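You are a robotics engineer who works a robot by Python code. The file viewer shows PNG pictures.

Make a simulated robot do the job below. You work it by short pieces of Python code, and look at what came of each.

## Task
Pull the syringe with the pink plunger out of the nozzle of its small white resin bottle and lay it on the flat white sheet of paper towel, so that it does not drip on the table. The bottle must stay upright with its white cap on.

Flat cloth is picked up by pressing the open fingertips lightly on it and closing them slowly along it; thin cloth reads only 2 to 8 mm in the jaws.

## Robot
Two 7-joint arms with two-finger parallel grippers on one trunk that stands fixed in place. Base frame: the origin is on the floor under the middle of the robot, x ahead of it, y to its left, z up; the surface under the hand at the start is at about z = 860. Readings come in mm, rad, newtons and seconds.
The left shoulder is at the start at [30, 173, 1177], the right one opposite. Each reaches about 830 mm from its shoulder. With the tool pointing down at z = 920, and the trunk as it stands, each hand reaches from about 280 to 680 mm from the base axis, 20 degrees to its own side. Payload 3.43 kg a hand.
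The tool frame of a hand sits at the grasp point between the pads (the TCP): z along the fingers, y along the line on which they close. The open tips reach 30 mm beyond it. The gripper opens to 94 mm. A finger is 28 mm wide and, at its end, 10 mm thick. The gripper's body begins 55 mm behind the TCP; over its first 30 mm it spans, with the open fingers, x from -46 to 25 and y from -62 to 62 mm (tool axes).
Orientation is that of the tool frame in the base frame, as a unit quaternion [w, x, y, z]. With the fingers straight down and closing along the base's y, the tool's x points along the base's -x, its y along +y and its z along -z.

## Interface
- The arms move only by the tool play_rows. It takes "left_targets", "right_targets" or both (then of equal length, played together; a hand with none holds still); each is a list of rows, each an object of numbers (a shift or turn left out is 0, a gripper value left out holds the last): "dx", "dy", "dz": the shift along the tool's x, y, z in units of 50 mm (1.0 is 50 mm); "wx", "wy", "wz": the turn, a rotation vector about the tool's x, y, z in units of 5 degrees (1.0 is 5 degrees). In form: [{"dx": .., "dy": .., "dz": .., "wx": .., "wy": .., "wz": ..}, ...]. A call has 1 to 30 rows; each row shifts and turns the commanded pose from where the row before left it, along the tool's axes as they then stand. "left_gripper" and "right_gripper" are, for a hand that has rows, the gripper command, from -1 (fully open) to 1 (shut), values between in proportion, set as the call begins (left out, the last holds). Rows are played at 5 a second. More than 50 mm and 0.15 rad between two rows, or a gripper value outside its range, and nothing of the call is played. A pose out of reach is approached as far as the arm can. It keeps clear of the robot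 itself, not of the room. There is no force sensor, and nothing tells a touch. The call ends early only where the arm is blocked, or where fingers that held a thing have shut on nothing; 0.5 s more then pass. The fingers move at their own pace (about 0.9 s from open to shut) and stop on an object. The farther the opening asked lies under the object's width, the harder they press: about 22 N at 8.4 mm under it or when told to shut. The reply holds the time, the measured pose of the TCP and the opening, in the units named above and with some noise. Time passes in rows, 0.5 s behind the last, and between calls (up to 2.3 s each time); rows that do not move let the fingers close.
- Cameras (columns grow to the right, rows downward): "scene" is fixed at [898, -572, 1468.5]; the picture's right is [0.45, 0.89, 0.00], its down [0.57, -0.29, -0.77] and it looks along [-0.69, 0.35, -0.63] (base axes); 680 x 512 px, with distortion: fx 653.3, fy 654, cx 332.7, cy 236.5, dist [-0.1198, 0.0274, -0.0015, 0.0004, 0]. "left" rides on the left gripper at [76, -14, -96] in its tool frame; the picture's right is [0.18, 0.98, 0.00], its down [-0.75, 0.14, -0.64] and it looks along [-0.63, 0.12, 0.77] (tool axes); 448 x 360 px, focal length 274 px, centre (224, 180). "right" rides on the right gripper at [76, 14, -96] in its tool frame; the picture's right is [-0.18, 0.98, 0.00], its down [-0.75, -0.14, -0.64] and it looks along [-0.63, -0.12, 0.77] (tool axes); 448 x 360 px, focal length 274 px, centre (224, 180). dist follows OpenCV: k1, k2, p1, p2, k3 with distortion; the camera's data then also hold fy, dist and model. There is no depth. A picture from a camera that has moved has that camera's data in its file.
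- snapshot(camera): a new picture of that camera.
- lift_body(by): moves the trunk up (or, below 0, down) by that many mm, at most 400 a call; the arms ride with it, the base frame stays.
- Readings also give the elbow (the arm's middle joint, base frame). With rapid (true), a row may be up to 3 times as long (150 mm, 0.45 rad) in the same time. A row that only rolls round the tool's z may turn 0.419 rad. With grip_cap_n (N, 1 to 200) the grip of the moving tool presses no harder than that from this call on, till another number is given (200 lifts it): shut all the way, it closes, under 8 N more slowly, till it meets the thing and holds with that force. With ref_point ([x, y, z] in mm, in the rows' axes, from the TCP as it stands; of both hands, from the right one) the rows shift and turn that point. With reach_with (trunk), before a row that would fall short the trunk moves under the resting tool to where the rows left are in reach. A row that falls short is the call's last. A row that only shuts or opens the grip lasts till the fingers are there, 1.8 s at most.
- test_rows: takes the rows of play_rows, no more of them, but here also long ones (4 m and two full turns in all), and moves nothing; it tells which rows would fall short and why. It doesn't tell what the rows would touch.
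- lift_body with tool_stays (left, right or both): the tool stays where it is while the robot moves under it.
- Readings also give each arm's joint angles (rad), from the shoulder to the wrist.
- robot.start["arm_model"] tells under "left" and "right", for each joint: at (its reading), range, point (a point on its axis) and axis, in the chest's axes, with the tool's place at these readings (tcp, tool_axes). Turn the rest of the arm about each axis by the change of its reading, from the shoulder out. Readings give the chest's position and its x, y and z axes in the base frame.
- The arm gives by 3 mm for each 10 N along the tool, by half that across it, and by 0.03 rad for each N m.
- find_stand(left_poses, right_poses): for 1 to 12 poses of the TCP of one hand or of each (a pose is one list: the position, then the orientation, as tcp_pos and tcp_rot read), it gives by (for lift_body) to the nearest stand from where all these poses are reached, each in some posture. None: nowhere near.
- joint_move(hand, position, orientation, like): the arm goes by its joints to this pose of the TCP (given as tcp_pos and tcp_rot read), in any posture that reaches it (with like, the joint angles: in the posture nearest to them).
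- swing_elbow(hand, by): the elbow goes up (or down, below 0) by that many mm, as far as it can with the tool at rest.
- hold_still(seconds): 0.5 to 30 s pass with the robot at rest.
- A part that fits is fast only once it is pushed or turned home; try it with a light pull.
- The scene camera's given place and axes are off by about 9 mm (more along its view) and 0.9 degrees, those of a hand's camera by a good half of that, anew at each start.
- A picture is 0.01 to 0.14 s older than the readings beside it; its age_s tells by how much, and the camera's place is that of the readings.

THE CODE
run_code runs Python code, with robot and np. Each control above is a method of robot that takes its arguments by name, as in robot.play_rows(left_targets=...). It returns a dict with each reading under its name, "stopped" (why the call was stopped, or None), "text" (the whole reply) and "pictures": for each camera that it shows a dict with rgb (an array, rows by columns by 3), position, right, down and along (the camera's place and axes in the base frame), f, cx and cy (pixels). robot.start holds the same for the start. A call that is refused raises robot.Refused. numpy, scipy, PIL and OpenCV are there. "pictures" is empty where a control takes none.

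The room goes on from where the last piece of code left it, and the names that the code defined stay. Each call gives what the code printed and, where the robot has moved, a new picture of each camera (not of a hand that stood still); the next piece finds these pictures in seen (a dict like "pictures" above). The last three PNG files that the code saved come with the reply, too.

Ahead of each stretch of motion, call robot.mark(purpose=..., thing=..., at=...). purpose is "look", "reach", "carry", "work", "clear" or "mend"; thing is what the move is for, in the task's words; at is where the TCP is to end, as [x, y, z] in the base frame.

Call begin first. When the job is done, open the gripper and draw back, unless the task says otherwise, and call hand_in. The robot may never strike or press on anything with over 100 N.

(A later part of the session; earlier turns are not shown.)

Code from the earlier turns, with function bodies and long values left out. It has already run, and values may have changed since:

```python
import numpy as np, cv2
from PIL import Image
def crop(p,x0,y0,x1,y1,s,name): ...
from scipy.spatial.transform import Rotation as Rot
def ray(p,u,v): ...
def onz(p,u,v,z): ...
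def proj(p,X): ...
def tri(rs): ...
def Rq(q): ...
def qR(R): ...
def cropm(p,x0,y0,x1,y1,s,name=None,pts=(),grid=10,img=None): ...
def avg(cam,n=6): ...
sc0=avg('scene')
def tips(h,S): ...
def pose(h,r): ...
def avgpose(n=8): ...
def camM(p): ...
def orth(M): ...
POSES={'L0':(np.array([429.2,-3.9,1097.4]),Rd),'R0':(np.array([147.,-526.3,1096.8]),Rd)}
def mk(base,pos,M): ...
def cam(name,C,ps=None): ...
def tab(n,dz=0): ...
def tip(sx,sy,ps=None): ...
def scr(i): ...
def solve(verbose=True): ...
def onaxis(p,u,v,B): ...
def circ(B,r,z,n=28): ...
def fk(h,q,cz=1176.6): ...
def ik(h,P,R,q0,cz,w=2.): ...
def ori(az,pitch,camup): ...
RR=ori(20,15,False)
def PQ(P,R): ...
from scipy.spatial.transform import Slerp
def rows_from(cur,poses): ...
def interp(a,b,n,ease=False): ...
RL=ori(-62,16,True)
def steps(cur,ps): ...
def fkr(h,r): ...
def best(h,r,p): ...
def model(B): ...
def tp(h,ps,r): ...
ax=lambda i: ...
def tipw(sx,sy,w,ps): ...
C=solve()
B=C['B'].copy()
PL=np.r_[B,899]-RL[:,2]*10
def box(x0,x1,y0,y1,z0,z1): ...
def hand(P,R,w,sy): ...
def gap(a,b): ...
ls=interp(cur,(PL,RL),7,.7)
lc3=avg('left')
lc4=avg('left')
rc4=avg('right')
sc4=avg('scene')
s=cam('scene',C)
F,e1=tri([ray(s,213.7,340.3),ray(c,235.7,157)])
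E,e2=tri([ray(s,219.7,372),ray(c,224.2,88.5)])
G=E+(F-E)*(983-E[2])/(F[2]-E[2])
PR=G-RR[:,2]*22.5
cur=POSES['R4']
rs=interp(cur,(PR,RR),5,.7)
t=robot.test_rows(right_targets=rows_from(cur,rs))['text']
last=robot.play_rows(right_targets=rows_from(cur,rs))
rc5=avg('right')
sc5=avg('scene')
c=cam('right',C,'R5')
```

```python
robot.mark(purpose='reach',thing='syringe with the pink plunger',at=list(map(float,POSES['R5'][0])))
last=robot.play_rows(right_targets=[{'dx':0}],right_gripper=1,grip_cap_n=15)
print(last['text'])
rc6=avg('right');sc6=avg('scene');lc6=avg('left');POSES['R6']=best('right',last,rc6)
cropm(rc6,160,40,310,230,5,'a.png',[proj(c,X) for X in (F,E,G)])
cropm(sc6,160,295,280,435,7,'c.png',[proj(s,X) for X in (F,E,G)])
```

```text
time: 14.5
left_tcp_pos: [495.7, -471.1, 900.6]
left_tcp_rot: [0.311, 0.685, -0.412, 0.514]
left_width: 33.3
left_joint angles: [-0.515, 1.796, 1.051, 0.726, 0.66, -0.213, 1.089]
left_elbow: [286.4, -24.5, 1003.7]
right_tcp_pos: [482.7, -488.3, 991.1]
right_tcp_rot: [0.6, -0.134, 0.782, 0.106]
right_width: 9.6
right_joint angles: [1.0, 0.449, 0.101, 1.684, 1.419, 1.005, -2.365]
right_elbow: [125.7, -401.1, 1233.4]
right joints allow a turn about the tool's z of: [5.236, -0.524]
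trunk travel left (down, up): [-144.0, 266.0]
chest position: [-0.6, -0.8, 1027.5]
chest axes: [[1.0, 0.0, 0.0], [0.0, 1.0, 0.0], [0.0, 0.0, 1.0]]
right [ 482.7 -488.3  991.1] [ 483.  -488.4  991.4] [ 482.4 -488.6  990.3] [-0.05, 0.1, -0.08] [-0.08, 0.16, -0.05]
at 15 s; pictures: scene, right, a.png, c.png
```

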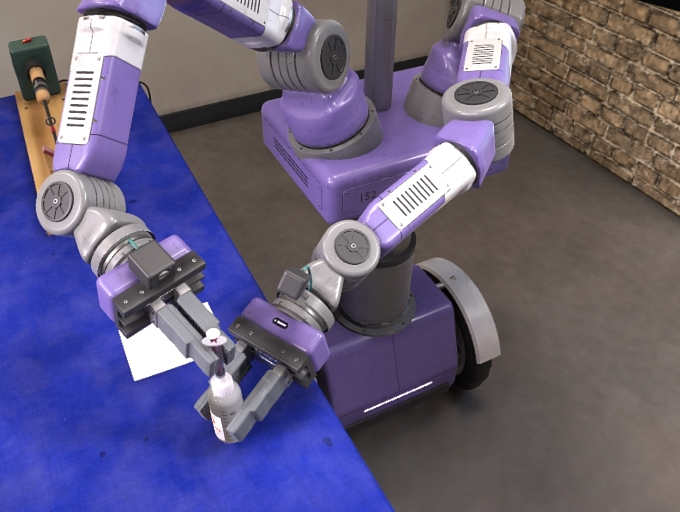

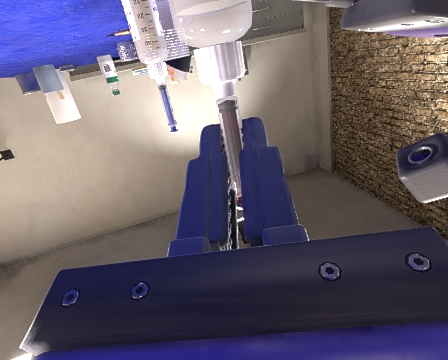

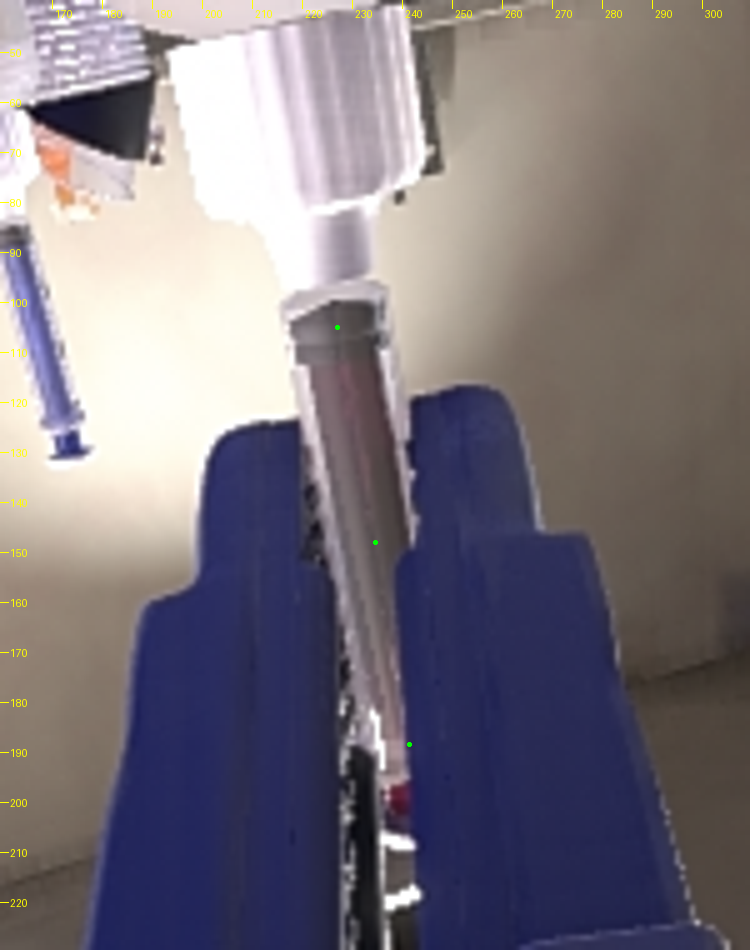

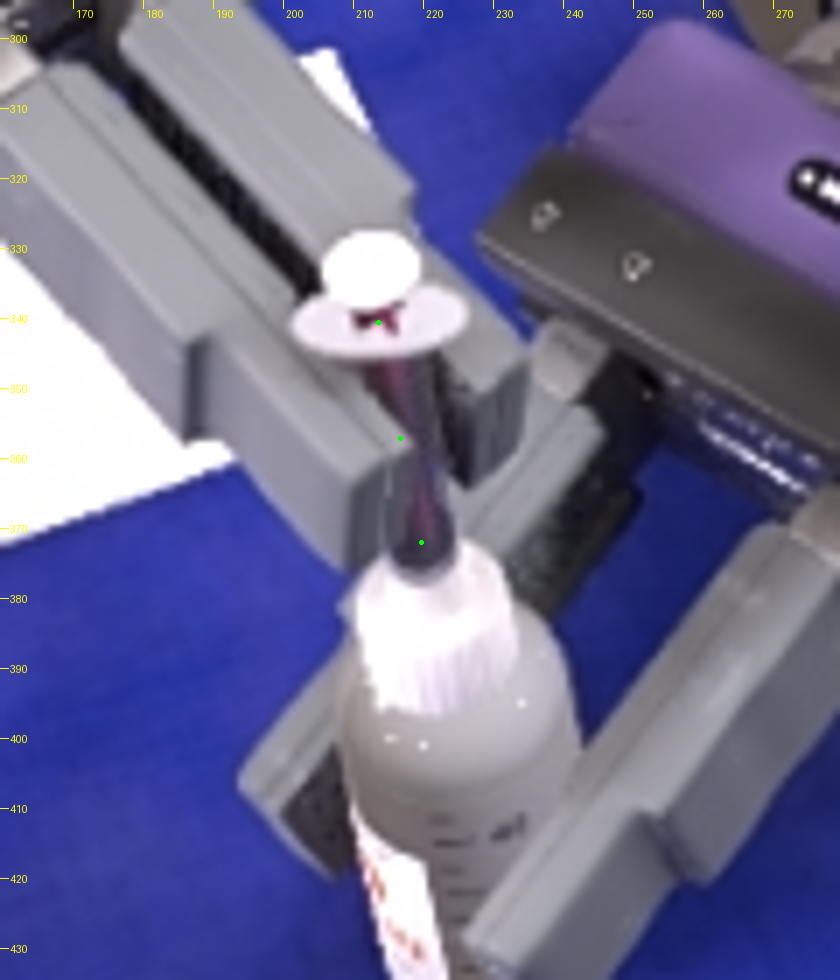

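```python
cur=POSES['R6']; HL=hand(*POSES['L4'],34,-1)
rs=[(cur[0]+[0,0,h],cur[1]) for h in(1.5,4,7,11,16,22,27,30)]
g=[gap(HL,hand(*p,10,1)) for p in rs];print(g); assert min(g)>12
t=robot.test_rows(right_targets=rows_from(cur,rs))['text'];print(t); assert 'every row' in t
robot.mark(purpose='work',thing='syringe with the pink plunger',at=list(map(float,rs[-1][0])))
last=robot.play_rows(right_targets=rows_from(cur,rs))
print(last['text'])
rc7=avg('right',3);sc7=avg('scene',3);POSES['R7']=best('right',last,rc7)
cropm(rc7,160,0,310,220,5,'a.png',[proj(c,X) for X in (F,E,G)])
cropm(sc7,160,285,280,450,6,'c.png')
```

```text
[39.6, 41.7, 44.2, 44.0, 43.8, 43.8, 43.9, 44.0]
every row is in reach
time: 16.4
left_tcp_pos: [495.7, -471.0, 900.6]
left_tcp_rot: [0.311, 0.685, -0.412, 0.514]
left_width: 33.3
left_joint angles: [-0.515, 1.796, 1.051, 0.728, 0.661, -0.213, 1.087]
left_elbow: [286.4, -24.5, 1003.7]
right_tcp_pos: [483.2, -488.6, 1020.0]
right_tcp_rot: [0.598, -0.136, 0.782, 0.106]
right_width: 9.6
right_joint angles: [0.986, 0.393, 0.099, 1.674, 1.389, 1.007, -2.288]
right_elbow: [117.3, -391.0, 1251.0]
right joints allow a turn about the tool's z of: [5.236, -0.698]
trunk travel left (down, up): [-144.0, 266.0]
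chest position: [-0.6, -0.8, 1027.5]
chest axes: [[1.0, 0.0, 0.0], [0.0, 1.0, 0.0], [0.0, 0.0, 1.0]]
right [ 483.2 -488.6 1020. ] [ 483.1 -488.3 1020.4] [ 482.2 -488.5 1019.3] [0.08, -0.11, -0.0] [0.05, -0.07, 0.04]
at 16 s; pictures: scene, right, a.png, c.png
```

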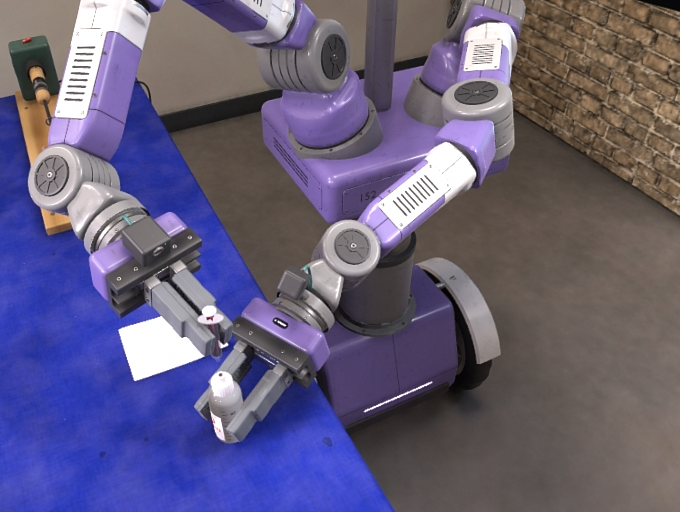

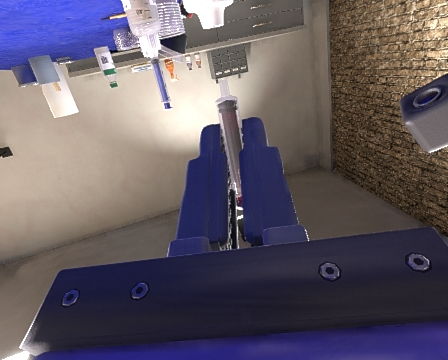

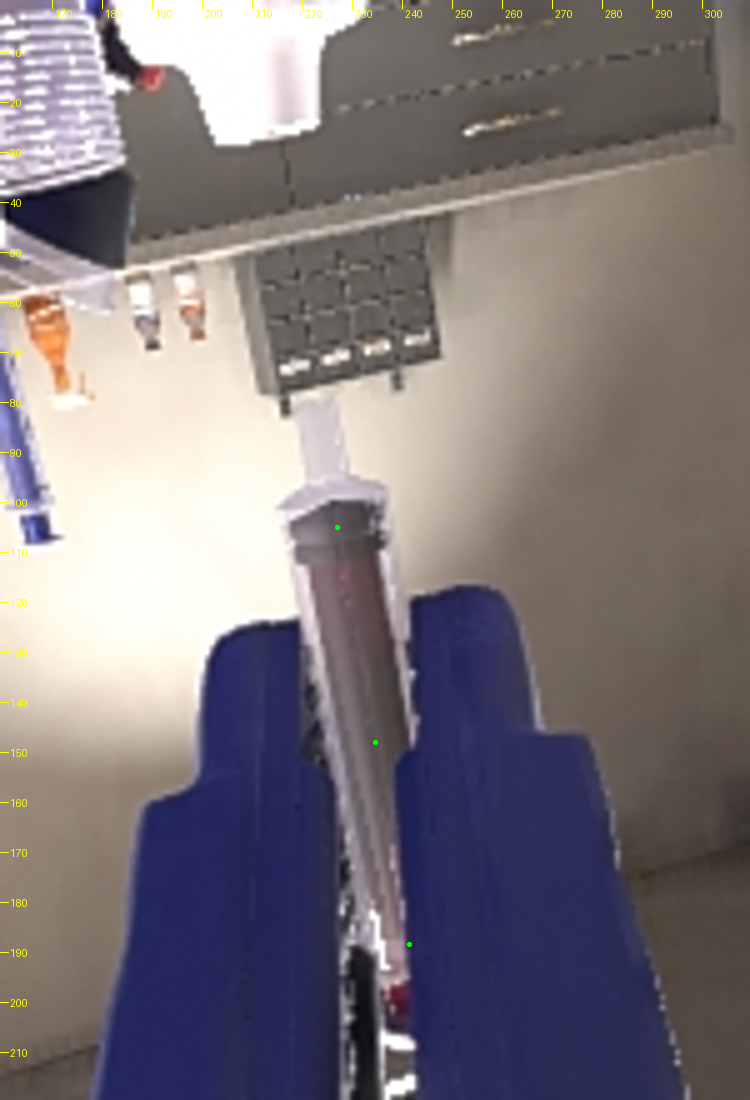

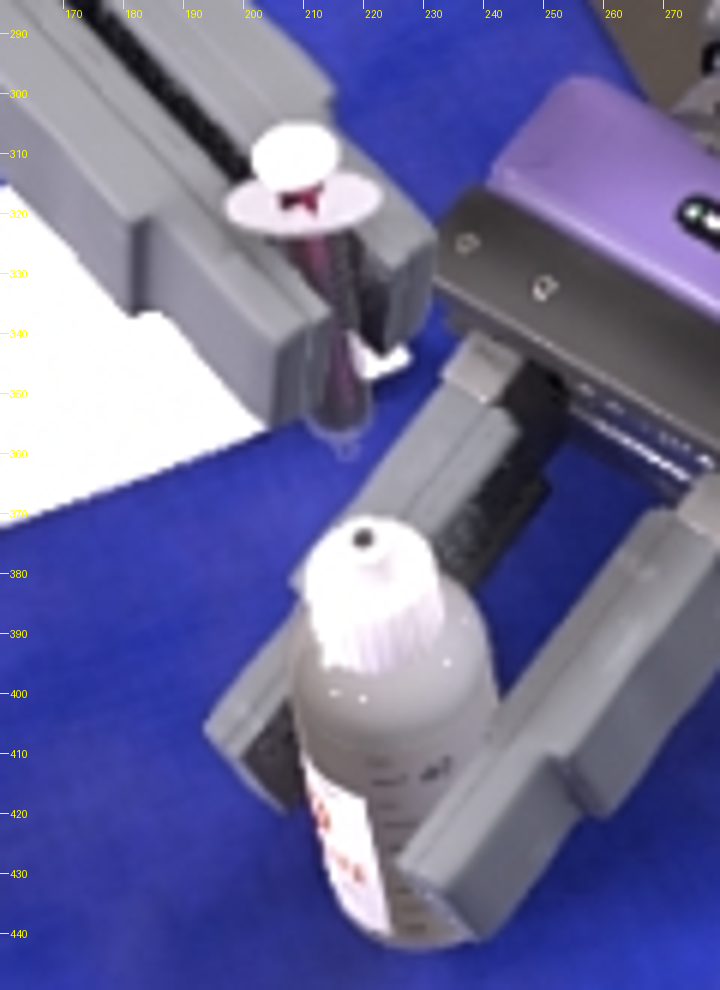

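```python
P6,R6=POSES['R6']
Gt=R6.T@(G-P6); At=R6.T@((F-E)/np.linalg.norm(F-E)); print(Gt,At.round(3).tolist())
TW=np.array([C[n] for n in('t0','t1','t2','t3')]);TC=TW.mean(0)
RP=ori(65,98,False)
corn=np.array([[x,y,30] for x in(-14,14) for y in(-15,15)])
Pf=np.r_[TC+[0,2],0]-RP@Gt; Pf[2]=864.3-(corn@RP.T)[:,2].min()
print('TCP',Pf,'centre',Pf+RP@Gt,'tip',Pf+RP@(Gt-34*At),'barrel end',Pf+RP@(Gt-25*At),'flange',Pf+RP@(Gt+23.5*At))
cur=POSES['R7'];n=16
b0=cur[0]+cur[1]@Gt;b3=Pf+RP@Gt+[0,0,10];b1=b0+[-85,-20,0];b2=b3+[0,0,95]
sl=Slerp([0,1],Rot.from_matrix([cur[1],RP]));rs=[]
for i in range(1,n+1):
    u=i/n;t=u-.8*np.sin(2*np.pi*u)/(2*np.pi);u2=min(1,i/(n-1));t2=min(1,u2-.3*np.sin(2*np.pi*u2)/(2*np.pi))
    X=(1-t)**3*b0+3*t*(1-t)**2*b1+3*t*t*(1-t)*b2+t**3*b3;R=sl(t2).as_matrix();rs.append((X-R@Gt,R))
rod=np.array([[x,-560,950] for x in range(0,236,5)]);bot=np.array([X for z in range(860,960,5) for X in circ(E[:2],17 if z<935 else 11,z)])
for p in rs[1::2]:
    H=hand(*p,10,1);print(p[0],'left',gap(HL,H),'rod',gap(rod,H),'bottle',gap(bot,np.vstack([H,p[0]+p[1]@(Gt-34*At)])))
print(steps(cur,rs),robot.test_rows(right_targets=rows_from(cur,rs+[(Pf,RP)]))['text'])
```

```text
[ 2.1 -0.1 22. ] [-0.963, -0.001, -0.269]
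TCP [ 351.5 -493.   896. ] centre [ 349.5 -497.7  874.4] tip [ 335.2 -528.2  869.9] barrel end [ 339.  -520.1  871.1] flange [ 359.3 -476.6  877.5]
[ 475.3 -490.9 1022.2] left 42.6 rod 95.2 bottle 23.2
[ 455.9 -495.1 1024. ] left 36.9 rod 87.9 bottle 37.4
[ 422.2 -499.7 1020.3] left 50.7 rod 87.3 bottle 64.6
[ 385.3 -501.4 1003.7] left 53.3 rod 81.2 bottle 79.3
[ 360.2 -499.5  972.7] left 55.8 rod 76.9 bottle 96.3
[ 351.1 -496.5  938.7] left 65.2 rod 69.4 bottle 99.6
[ 350.8 -494.1  916. ] left 41.5 rod 71.3 bottle 82.6
[ 351.5 -493.   906. ] left 33.1 rod 73.8 bottle 76.4
(np.float64(20.57596033040596), np.float64(0.13962349564120813)) every row is in reach
at 16 s; pictures: scene
```

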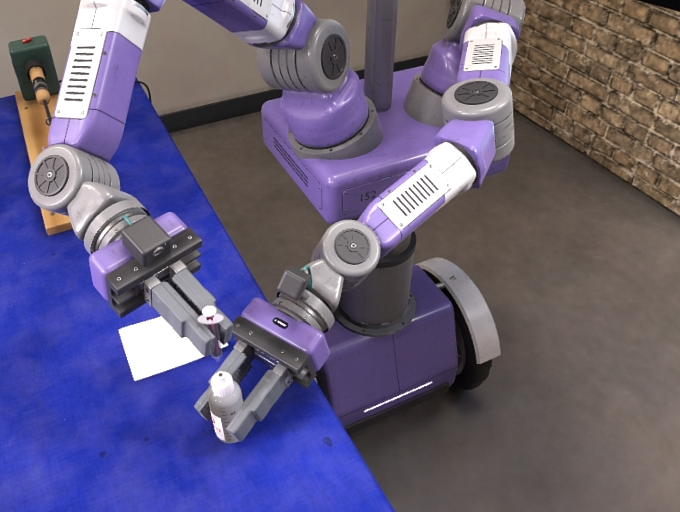

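```python
robot.mark(purpose='carry',thing='syringe with the pink plunger',at=list(map(float,Pf)))
last=robot.play_rows(right_targets=rows_from(cur,rs))
print(last['text'])
rc8=avg('right',4);sc8=avg('scene',4);POSES['R8']=best('right',last,rc8)
P8,R8=POSES['R8']
cropm(rc8,60,0,400,260,3,'a.png',[proj(cam('right',C,'R8'),tab(n,1.5)(C)) for n in('t0','t1','t2','t3')]+[proj(cam('right',C,'R8'),tab('s0')(C))],grid=20)
cropm(sc8,105,270,245,395,7,'c.png',[proj(s,X) for X in (P8+R8@(Gt-34*At),P8+R8@(Gt+23.5*At),P8+R8@(Gt+34*At))])
```

```text
time: 19.9
left_tcp_pos: [495.6, -471.1, 900.6]
left_tcp_rot: [0.311, 0.685, -0.412, 0.515]
left_width: 33.3
left_joint angles: [-0.515, 1.796, 1.049, 0.728, 0.661, -0.213, 1.087]
left_elbow: [286.4, -24.5, 1003.7]
right_tcp_pos: [352.3, -493.5, 904.8]
right_tcp_rot: [-0.056, -0.536, 0.842, -0.038]
right_width: 9.6
right_joint angles: [0.452, 0.339, -0.236, 1.752, -0.442, 0.848, -1.529]
right_elbow: [152.0, -340.3, 1278.1]
right joints allow a turn about the tool's z of: [5.76, -1.571]
trunk travel left (down, up): [-144.0, 266.0]
chest position: [-0.7, -0.9, 1027.5]
chest axes: [[1.0, 0.0, 0.0001], [0.0, 1.0, 0.0001], [-0.0001, -0.0001, 1.0]]
right [ 352.3 -493.5  904.8] [ 351.8 -493.9  906.6] [ 351.7 -494.4  906.5] [0.08, 0.11, 0.02] [0.06, 0.1, 0.17]
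at 20 s; pictures: scene, right, a.png, c.png
```

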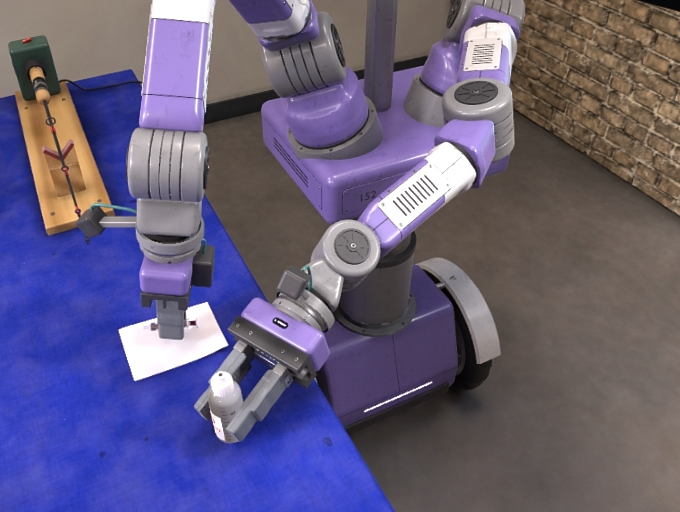

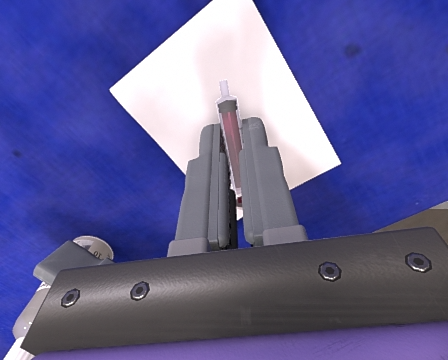

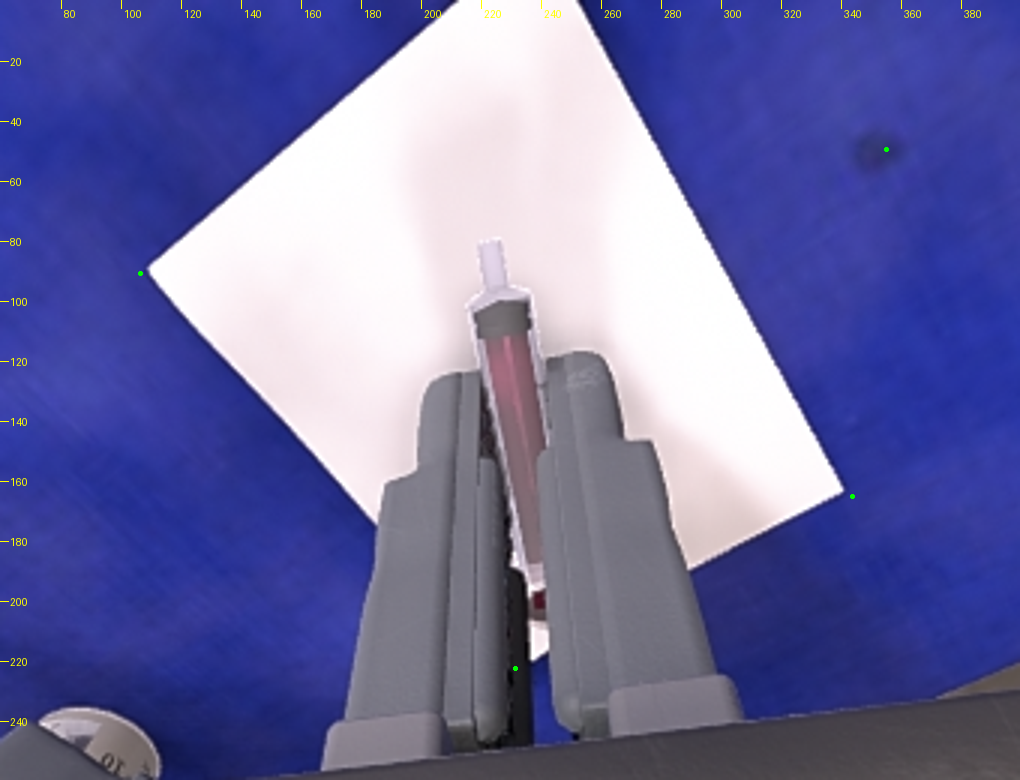

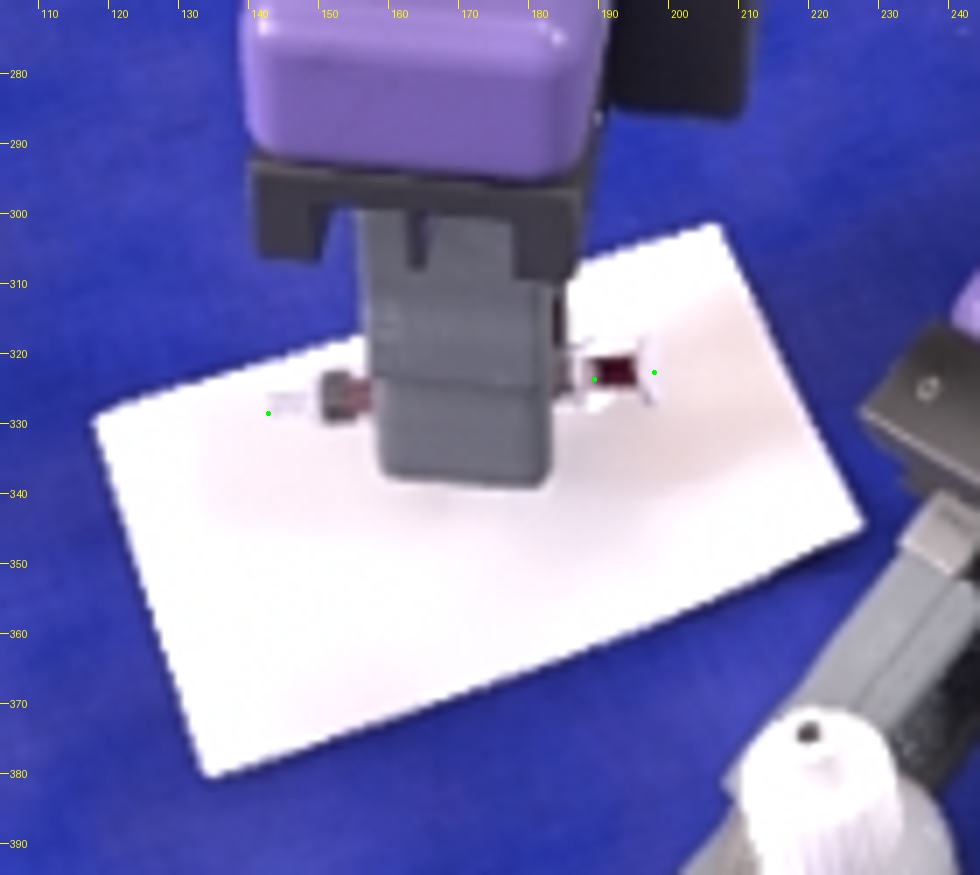

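```python
c8=cam('right',C,'R8');c0=cam('right',C,'R0')
for n,a,b,d in[('t1',(207,301),(306.3,148.5),(341,163)),('t2',(228,344.5),(306.2,193.3),(236,221)),('t3',(133.8,380.8),(236.3,201.2),(108.3,89)),('s0',(156.8,300.2),(264.3,137),(352.5,50))]:
    print(n,tri([ray(s,*a),ray(c8,*d)]),tri([ray(s,*a),ray(c0,*b),ray(c8,*d)]))
print('lowest finger corner',(P8+corn@R8.T)[:,2].min(),'barrel end',P8+R8@(Gt-25*At))
print('seal by the same two views',tri([ray(s,152.5,326.2),ray(c8,226.7,105)]),P8+R8@(Gt-22*At))
```

```text
t1 (array([ 308. , -442.1,  860.9]), [0.8, 0.8]) (array([ 307.9, -441.7,  860.6]), [0.6, 0.5, 1.0])
t2 (array([ 388.1, -442. ,  861.8]), [0.4, 0.4]) (array([ 389.9, -442.9,  865.1]), [1.0, 2.8, 3.1])
t3 (array([ 392. , -557.9,  861.2]), [0.0, 0.0]) (array([ 392.3, -557.9,  861.9]), [0.2, 0.6, 0.6])
s0 (array([ 278.3, -499.6,  861.4]), [0.3, 0.3]) (array([ 277.5, -499.3,  860.3]), [0.4, 0.3, 0.6])
lowest finger corner 873.9541601288508 barrel end [ 339.5 -521.1  880.7]
seal by the same two views (array([ 340.4, -518.3,  882.7]), [0.5, 0.5]) [ 340.8 -518.4  881.1]
at 20 s; pictures: none, as the robot has not moved
```

```python
cur=POSES['R8'];rs=[(cur[0]+[0,0,-h],cur[1]) for h in(4,8,10.5,11.5)]
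robot.mark(purpose='carry',thing='syringe with the pink plunger',at=list(map(float,rs[-1][0])))
last=robot.play_rows(right_targets=rows_from(cur,rs));print(last['right_tcp_pos'],last['right_width'],last['stopped'])
assert last['stopped'] is None and last['right_tcp_pos'][2]<897.5
robot.mark(purpose='clear',thing='syringe with the pink plunger',at=list(map(float,rs[-1][0])))
last=robot.play_rows(right_targets=[{'dx':0}],right_gripper=0.3)
print(last['text'])
rc9=avg('right',4);sc9=avg('scene',4);POSES['R9']=best('right',last,rc9)
cropm(rc9,60,0,400,260,3,'a.png',grid=20)
cropm(sc9,105,270,245,395,7,'c.png')
```

```text
[352.7, -492.6, 894.4] 9.6 None
time: 22.0
left_tcp_pos: [495.7, -471.0, 900.6]
left_tcp_rot: [0.311, 0.685, -0.412, 0.514]
left_width: 33.3
left_joint angles: [-0.515, 1.796, 1.049, 0.728, 0.661, -0.213, 1.087]
left_elbow: [286.4, -24.5, 1003.7]
right_tcp_pos: [352.8, -492.3, 894.3]
right_tcp_rot: [-0.059, -0.535, 0.842, -0.04]
right_width: 32.3
right_joint angles: [0.45, 0.361, -0.243, 1.765, -0.456, 0.815, -1.508]
right_elbow: [158.5, -343.0, 1275.6]
right joints allow a turn about the tool's z of: [5.76, -1.571]
trunk travel left (down, up): [-144.0, 266.0]
chest position: [-0.6, -0.8, 1027.5]
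chest axes: [[1.0, 0.0, 0.0], [0.0, 1.0, 0.0], [0.0, 0.0, 1.0]]
right [ 352.8 -492.3  894.3] [ 352.2 -493.   894.5] [ 352.6 -493.   893.7] [0.08, 0.14, 0.01] [-0.02, 0.04, 0.08]
at 22 s; pictures: scene, right, a.png, c.png
```

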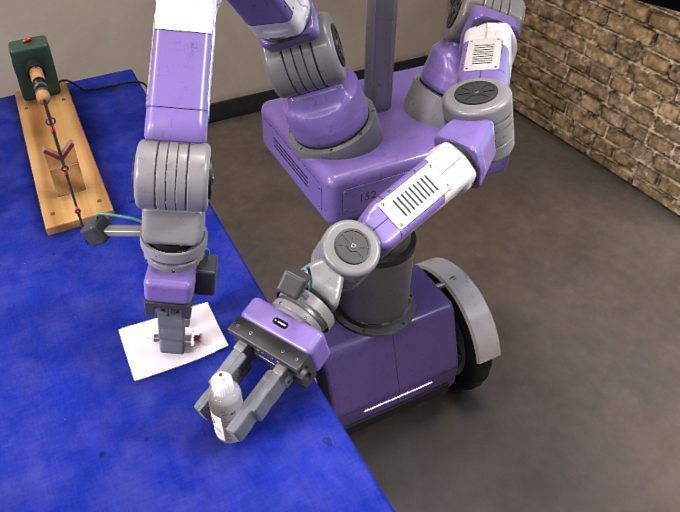

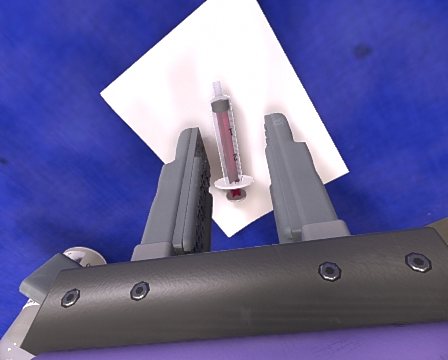

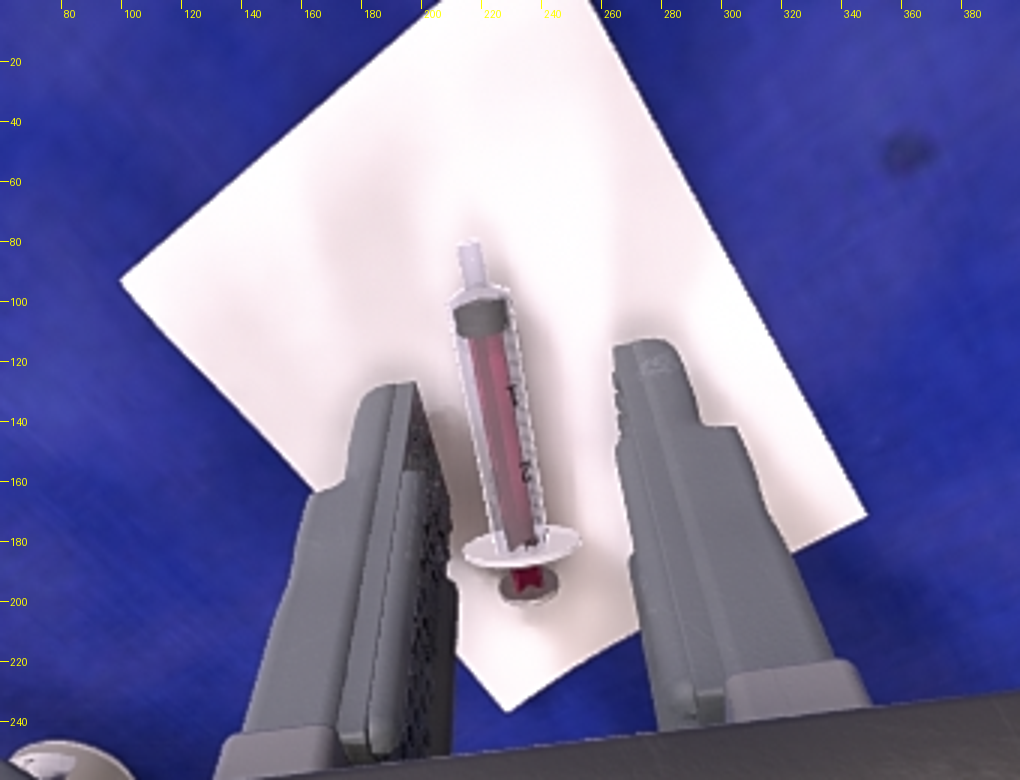

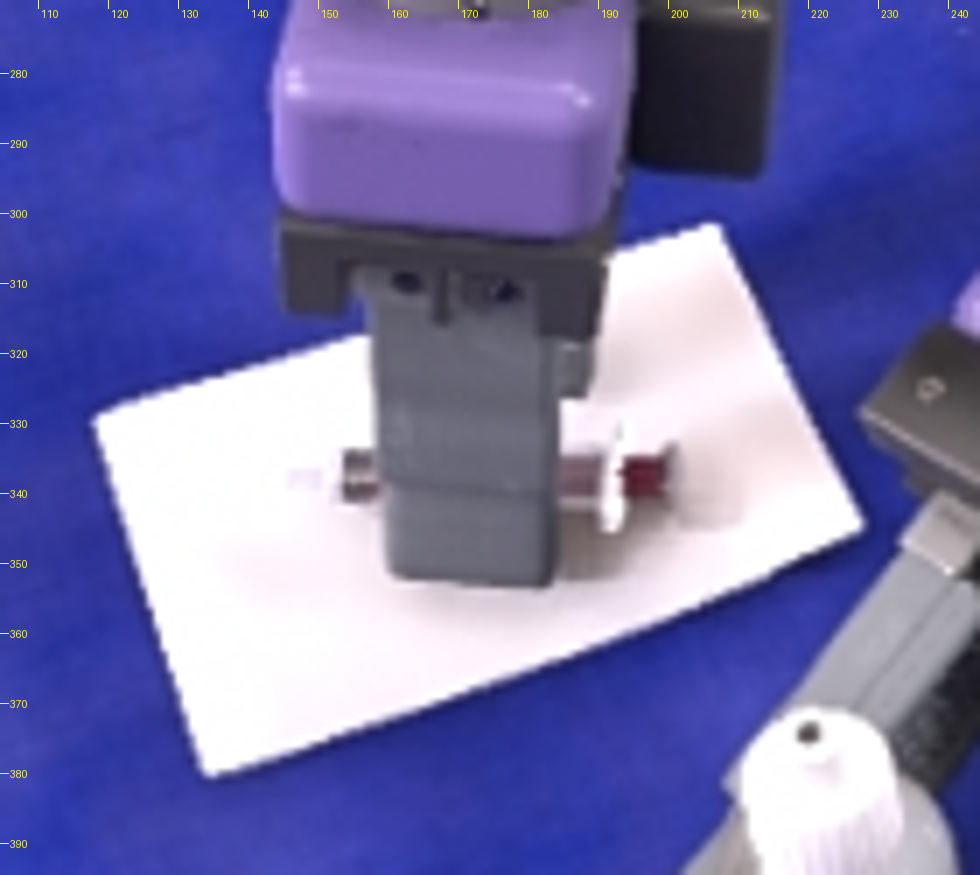

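```python
cr=POSES['R9'];cl=POSES['L4']
rs=interp(cr,(cr[0]+[-8,-8,150],cr[1]),8,.6);ls=[cl]*8
HLo=hand(*cl,94,-1)
g=[gap(HLo,hand(*p,94,1)) for p in rs];print(g,[gap(rod,hand(*p,94,1)) for p in rs]);assert min(g)>12
lb=interp(cl,(cl[0]-cl[1][:,2]*135+[0,0,10],cl[1]),8,.7)
print([gap(hand(*p,94,-1),hand(*rs[-1],94,1)) for p in lb])
t=robot.test_rows(left_targets=rows_from(cl,ls+lb),right_targets=rows_from(cr,rs+[rs[-1]]*8))['text'];print(t);assert 'every row' in t
robot.mark(purpose='clear',thing='syringe with the pink plunger',at=list(map(float,rs[-1][0])))
last=robot.play_rows(left_targets=rows_from(cl,ls),right_targets=rows_from(cr,rs),left_gripper=-1,right_gripper=-1)
print(last['left_width'],last['right_width'],last['stopped']);assert last['left_width']>60 and last['stopped'] is None
robot.mark(purpose='clear',thing='small white resin bottle',at=list(map(float,lb[-1][0])))
last=robot.play_rows(left_targets=rows_from(cl,lb));print(last['text'])
scA=avg('scene',4)
a=cropm(sc0,100,280,280,455,4);b=cropm(scA,100,280,280,455,4)
Image.fromarray(np.hstack([np.array(a),np.array(b)])).save('c.png')
```

```text
[23.5, 26.0, 30.3, 39.6, 60.6, 80.4, 90.5, 96.9] [71.8, 82.0, 95.1, 89.0, 88.7, 94.9, 101.4, 106.1]
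[97.9, 100.2, 98.8, 97.3, 99.0, 102.7, 105.7, 107.5]
every row is in reach
93.7 93.5 None
time: 25.9
left_tcp_pos: [435.1, -356.7, 946.8]
left_tcp_rot: [0.311, 0.685, -0.411, 0.515]
left_width: 93.7
left_joint angles: [-0.047, 1.637, 1.199, 1.642, 0.389, -0.67, 1.234]
left_elbow: [348.2, 119.5, 1011.2]
right_tcp_pos: [343.9, -502.4, 1043.6]
right_tcp_rot: [-0.057, -0.535, 0.842, -0.04]
right_width: 93.5
right_joint angles: [0.398, 0.164, -0.201, 1.536, -0.414, 1.241, -1.621]
right_elbow: [107.3, -320.6, 1307.5]
left joints allow a turn about the tool's z of: [6.109, -2.269]
trunk travel left (down, up): [-144.0, 266.0]
chest position: [-0.6, -0.7, 1027.5]
chest axes: [[1.0, 0.0, 0.0], [0.0, 1.0, -0.0002], [0.0, 0.0002, 1.0]]
at 26 s; pictures: scene, right, left, c.png
```

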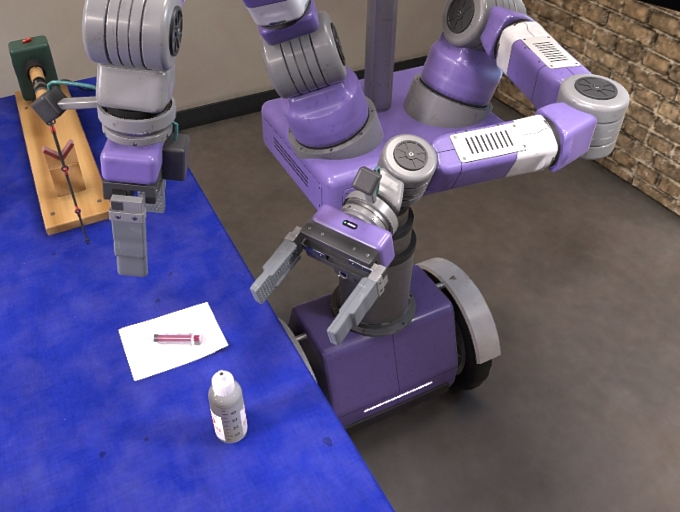

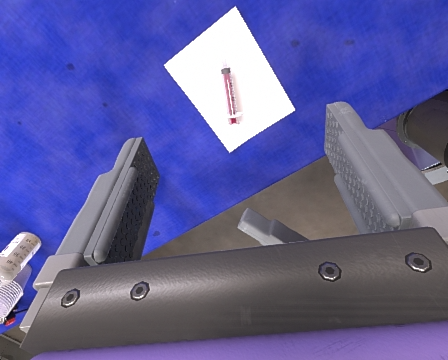

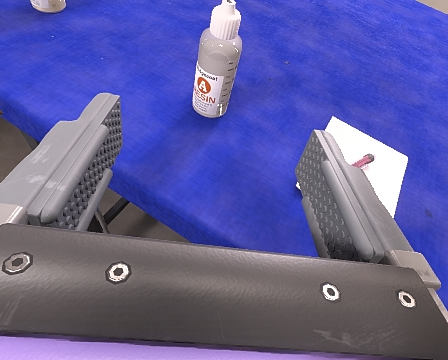

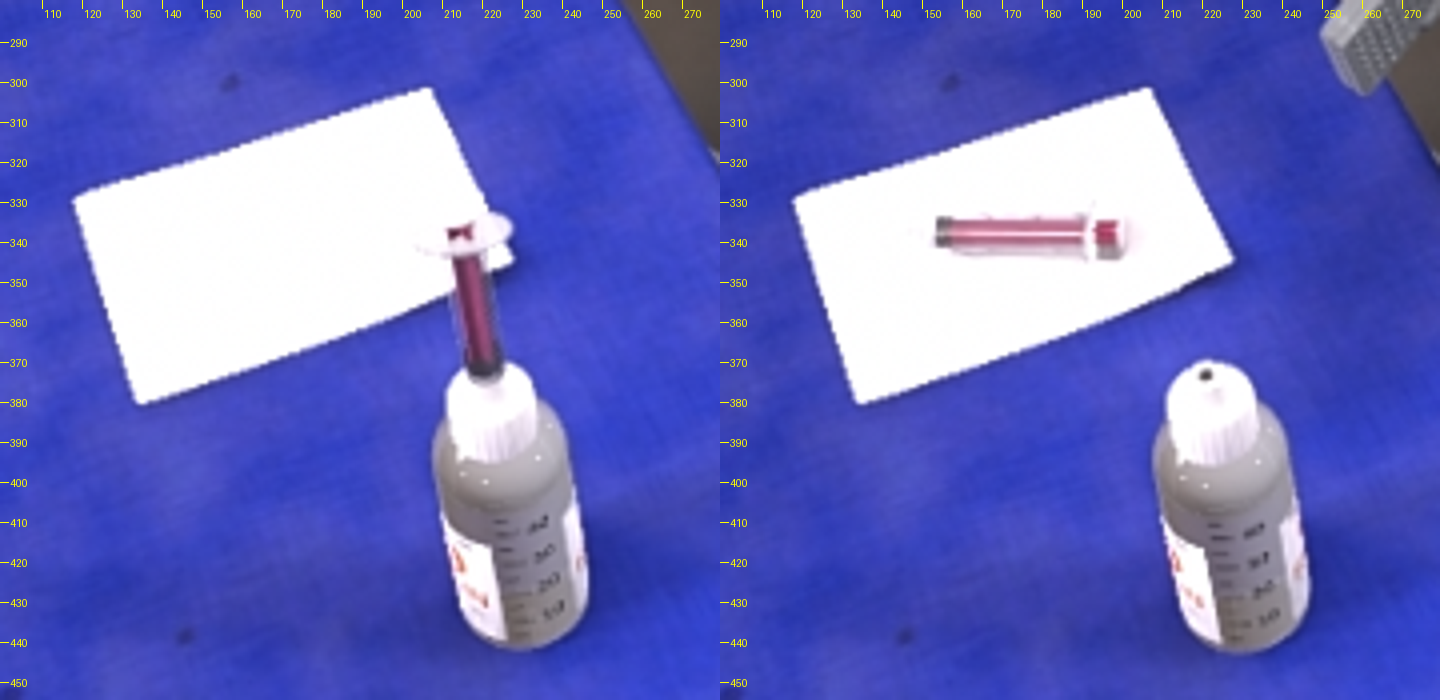

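Request:
hand_in()

```text
Handed in.
```

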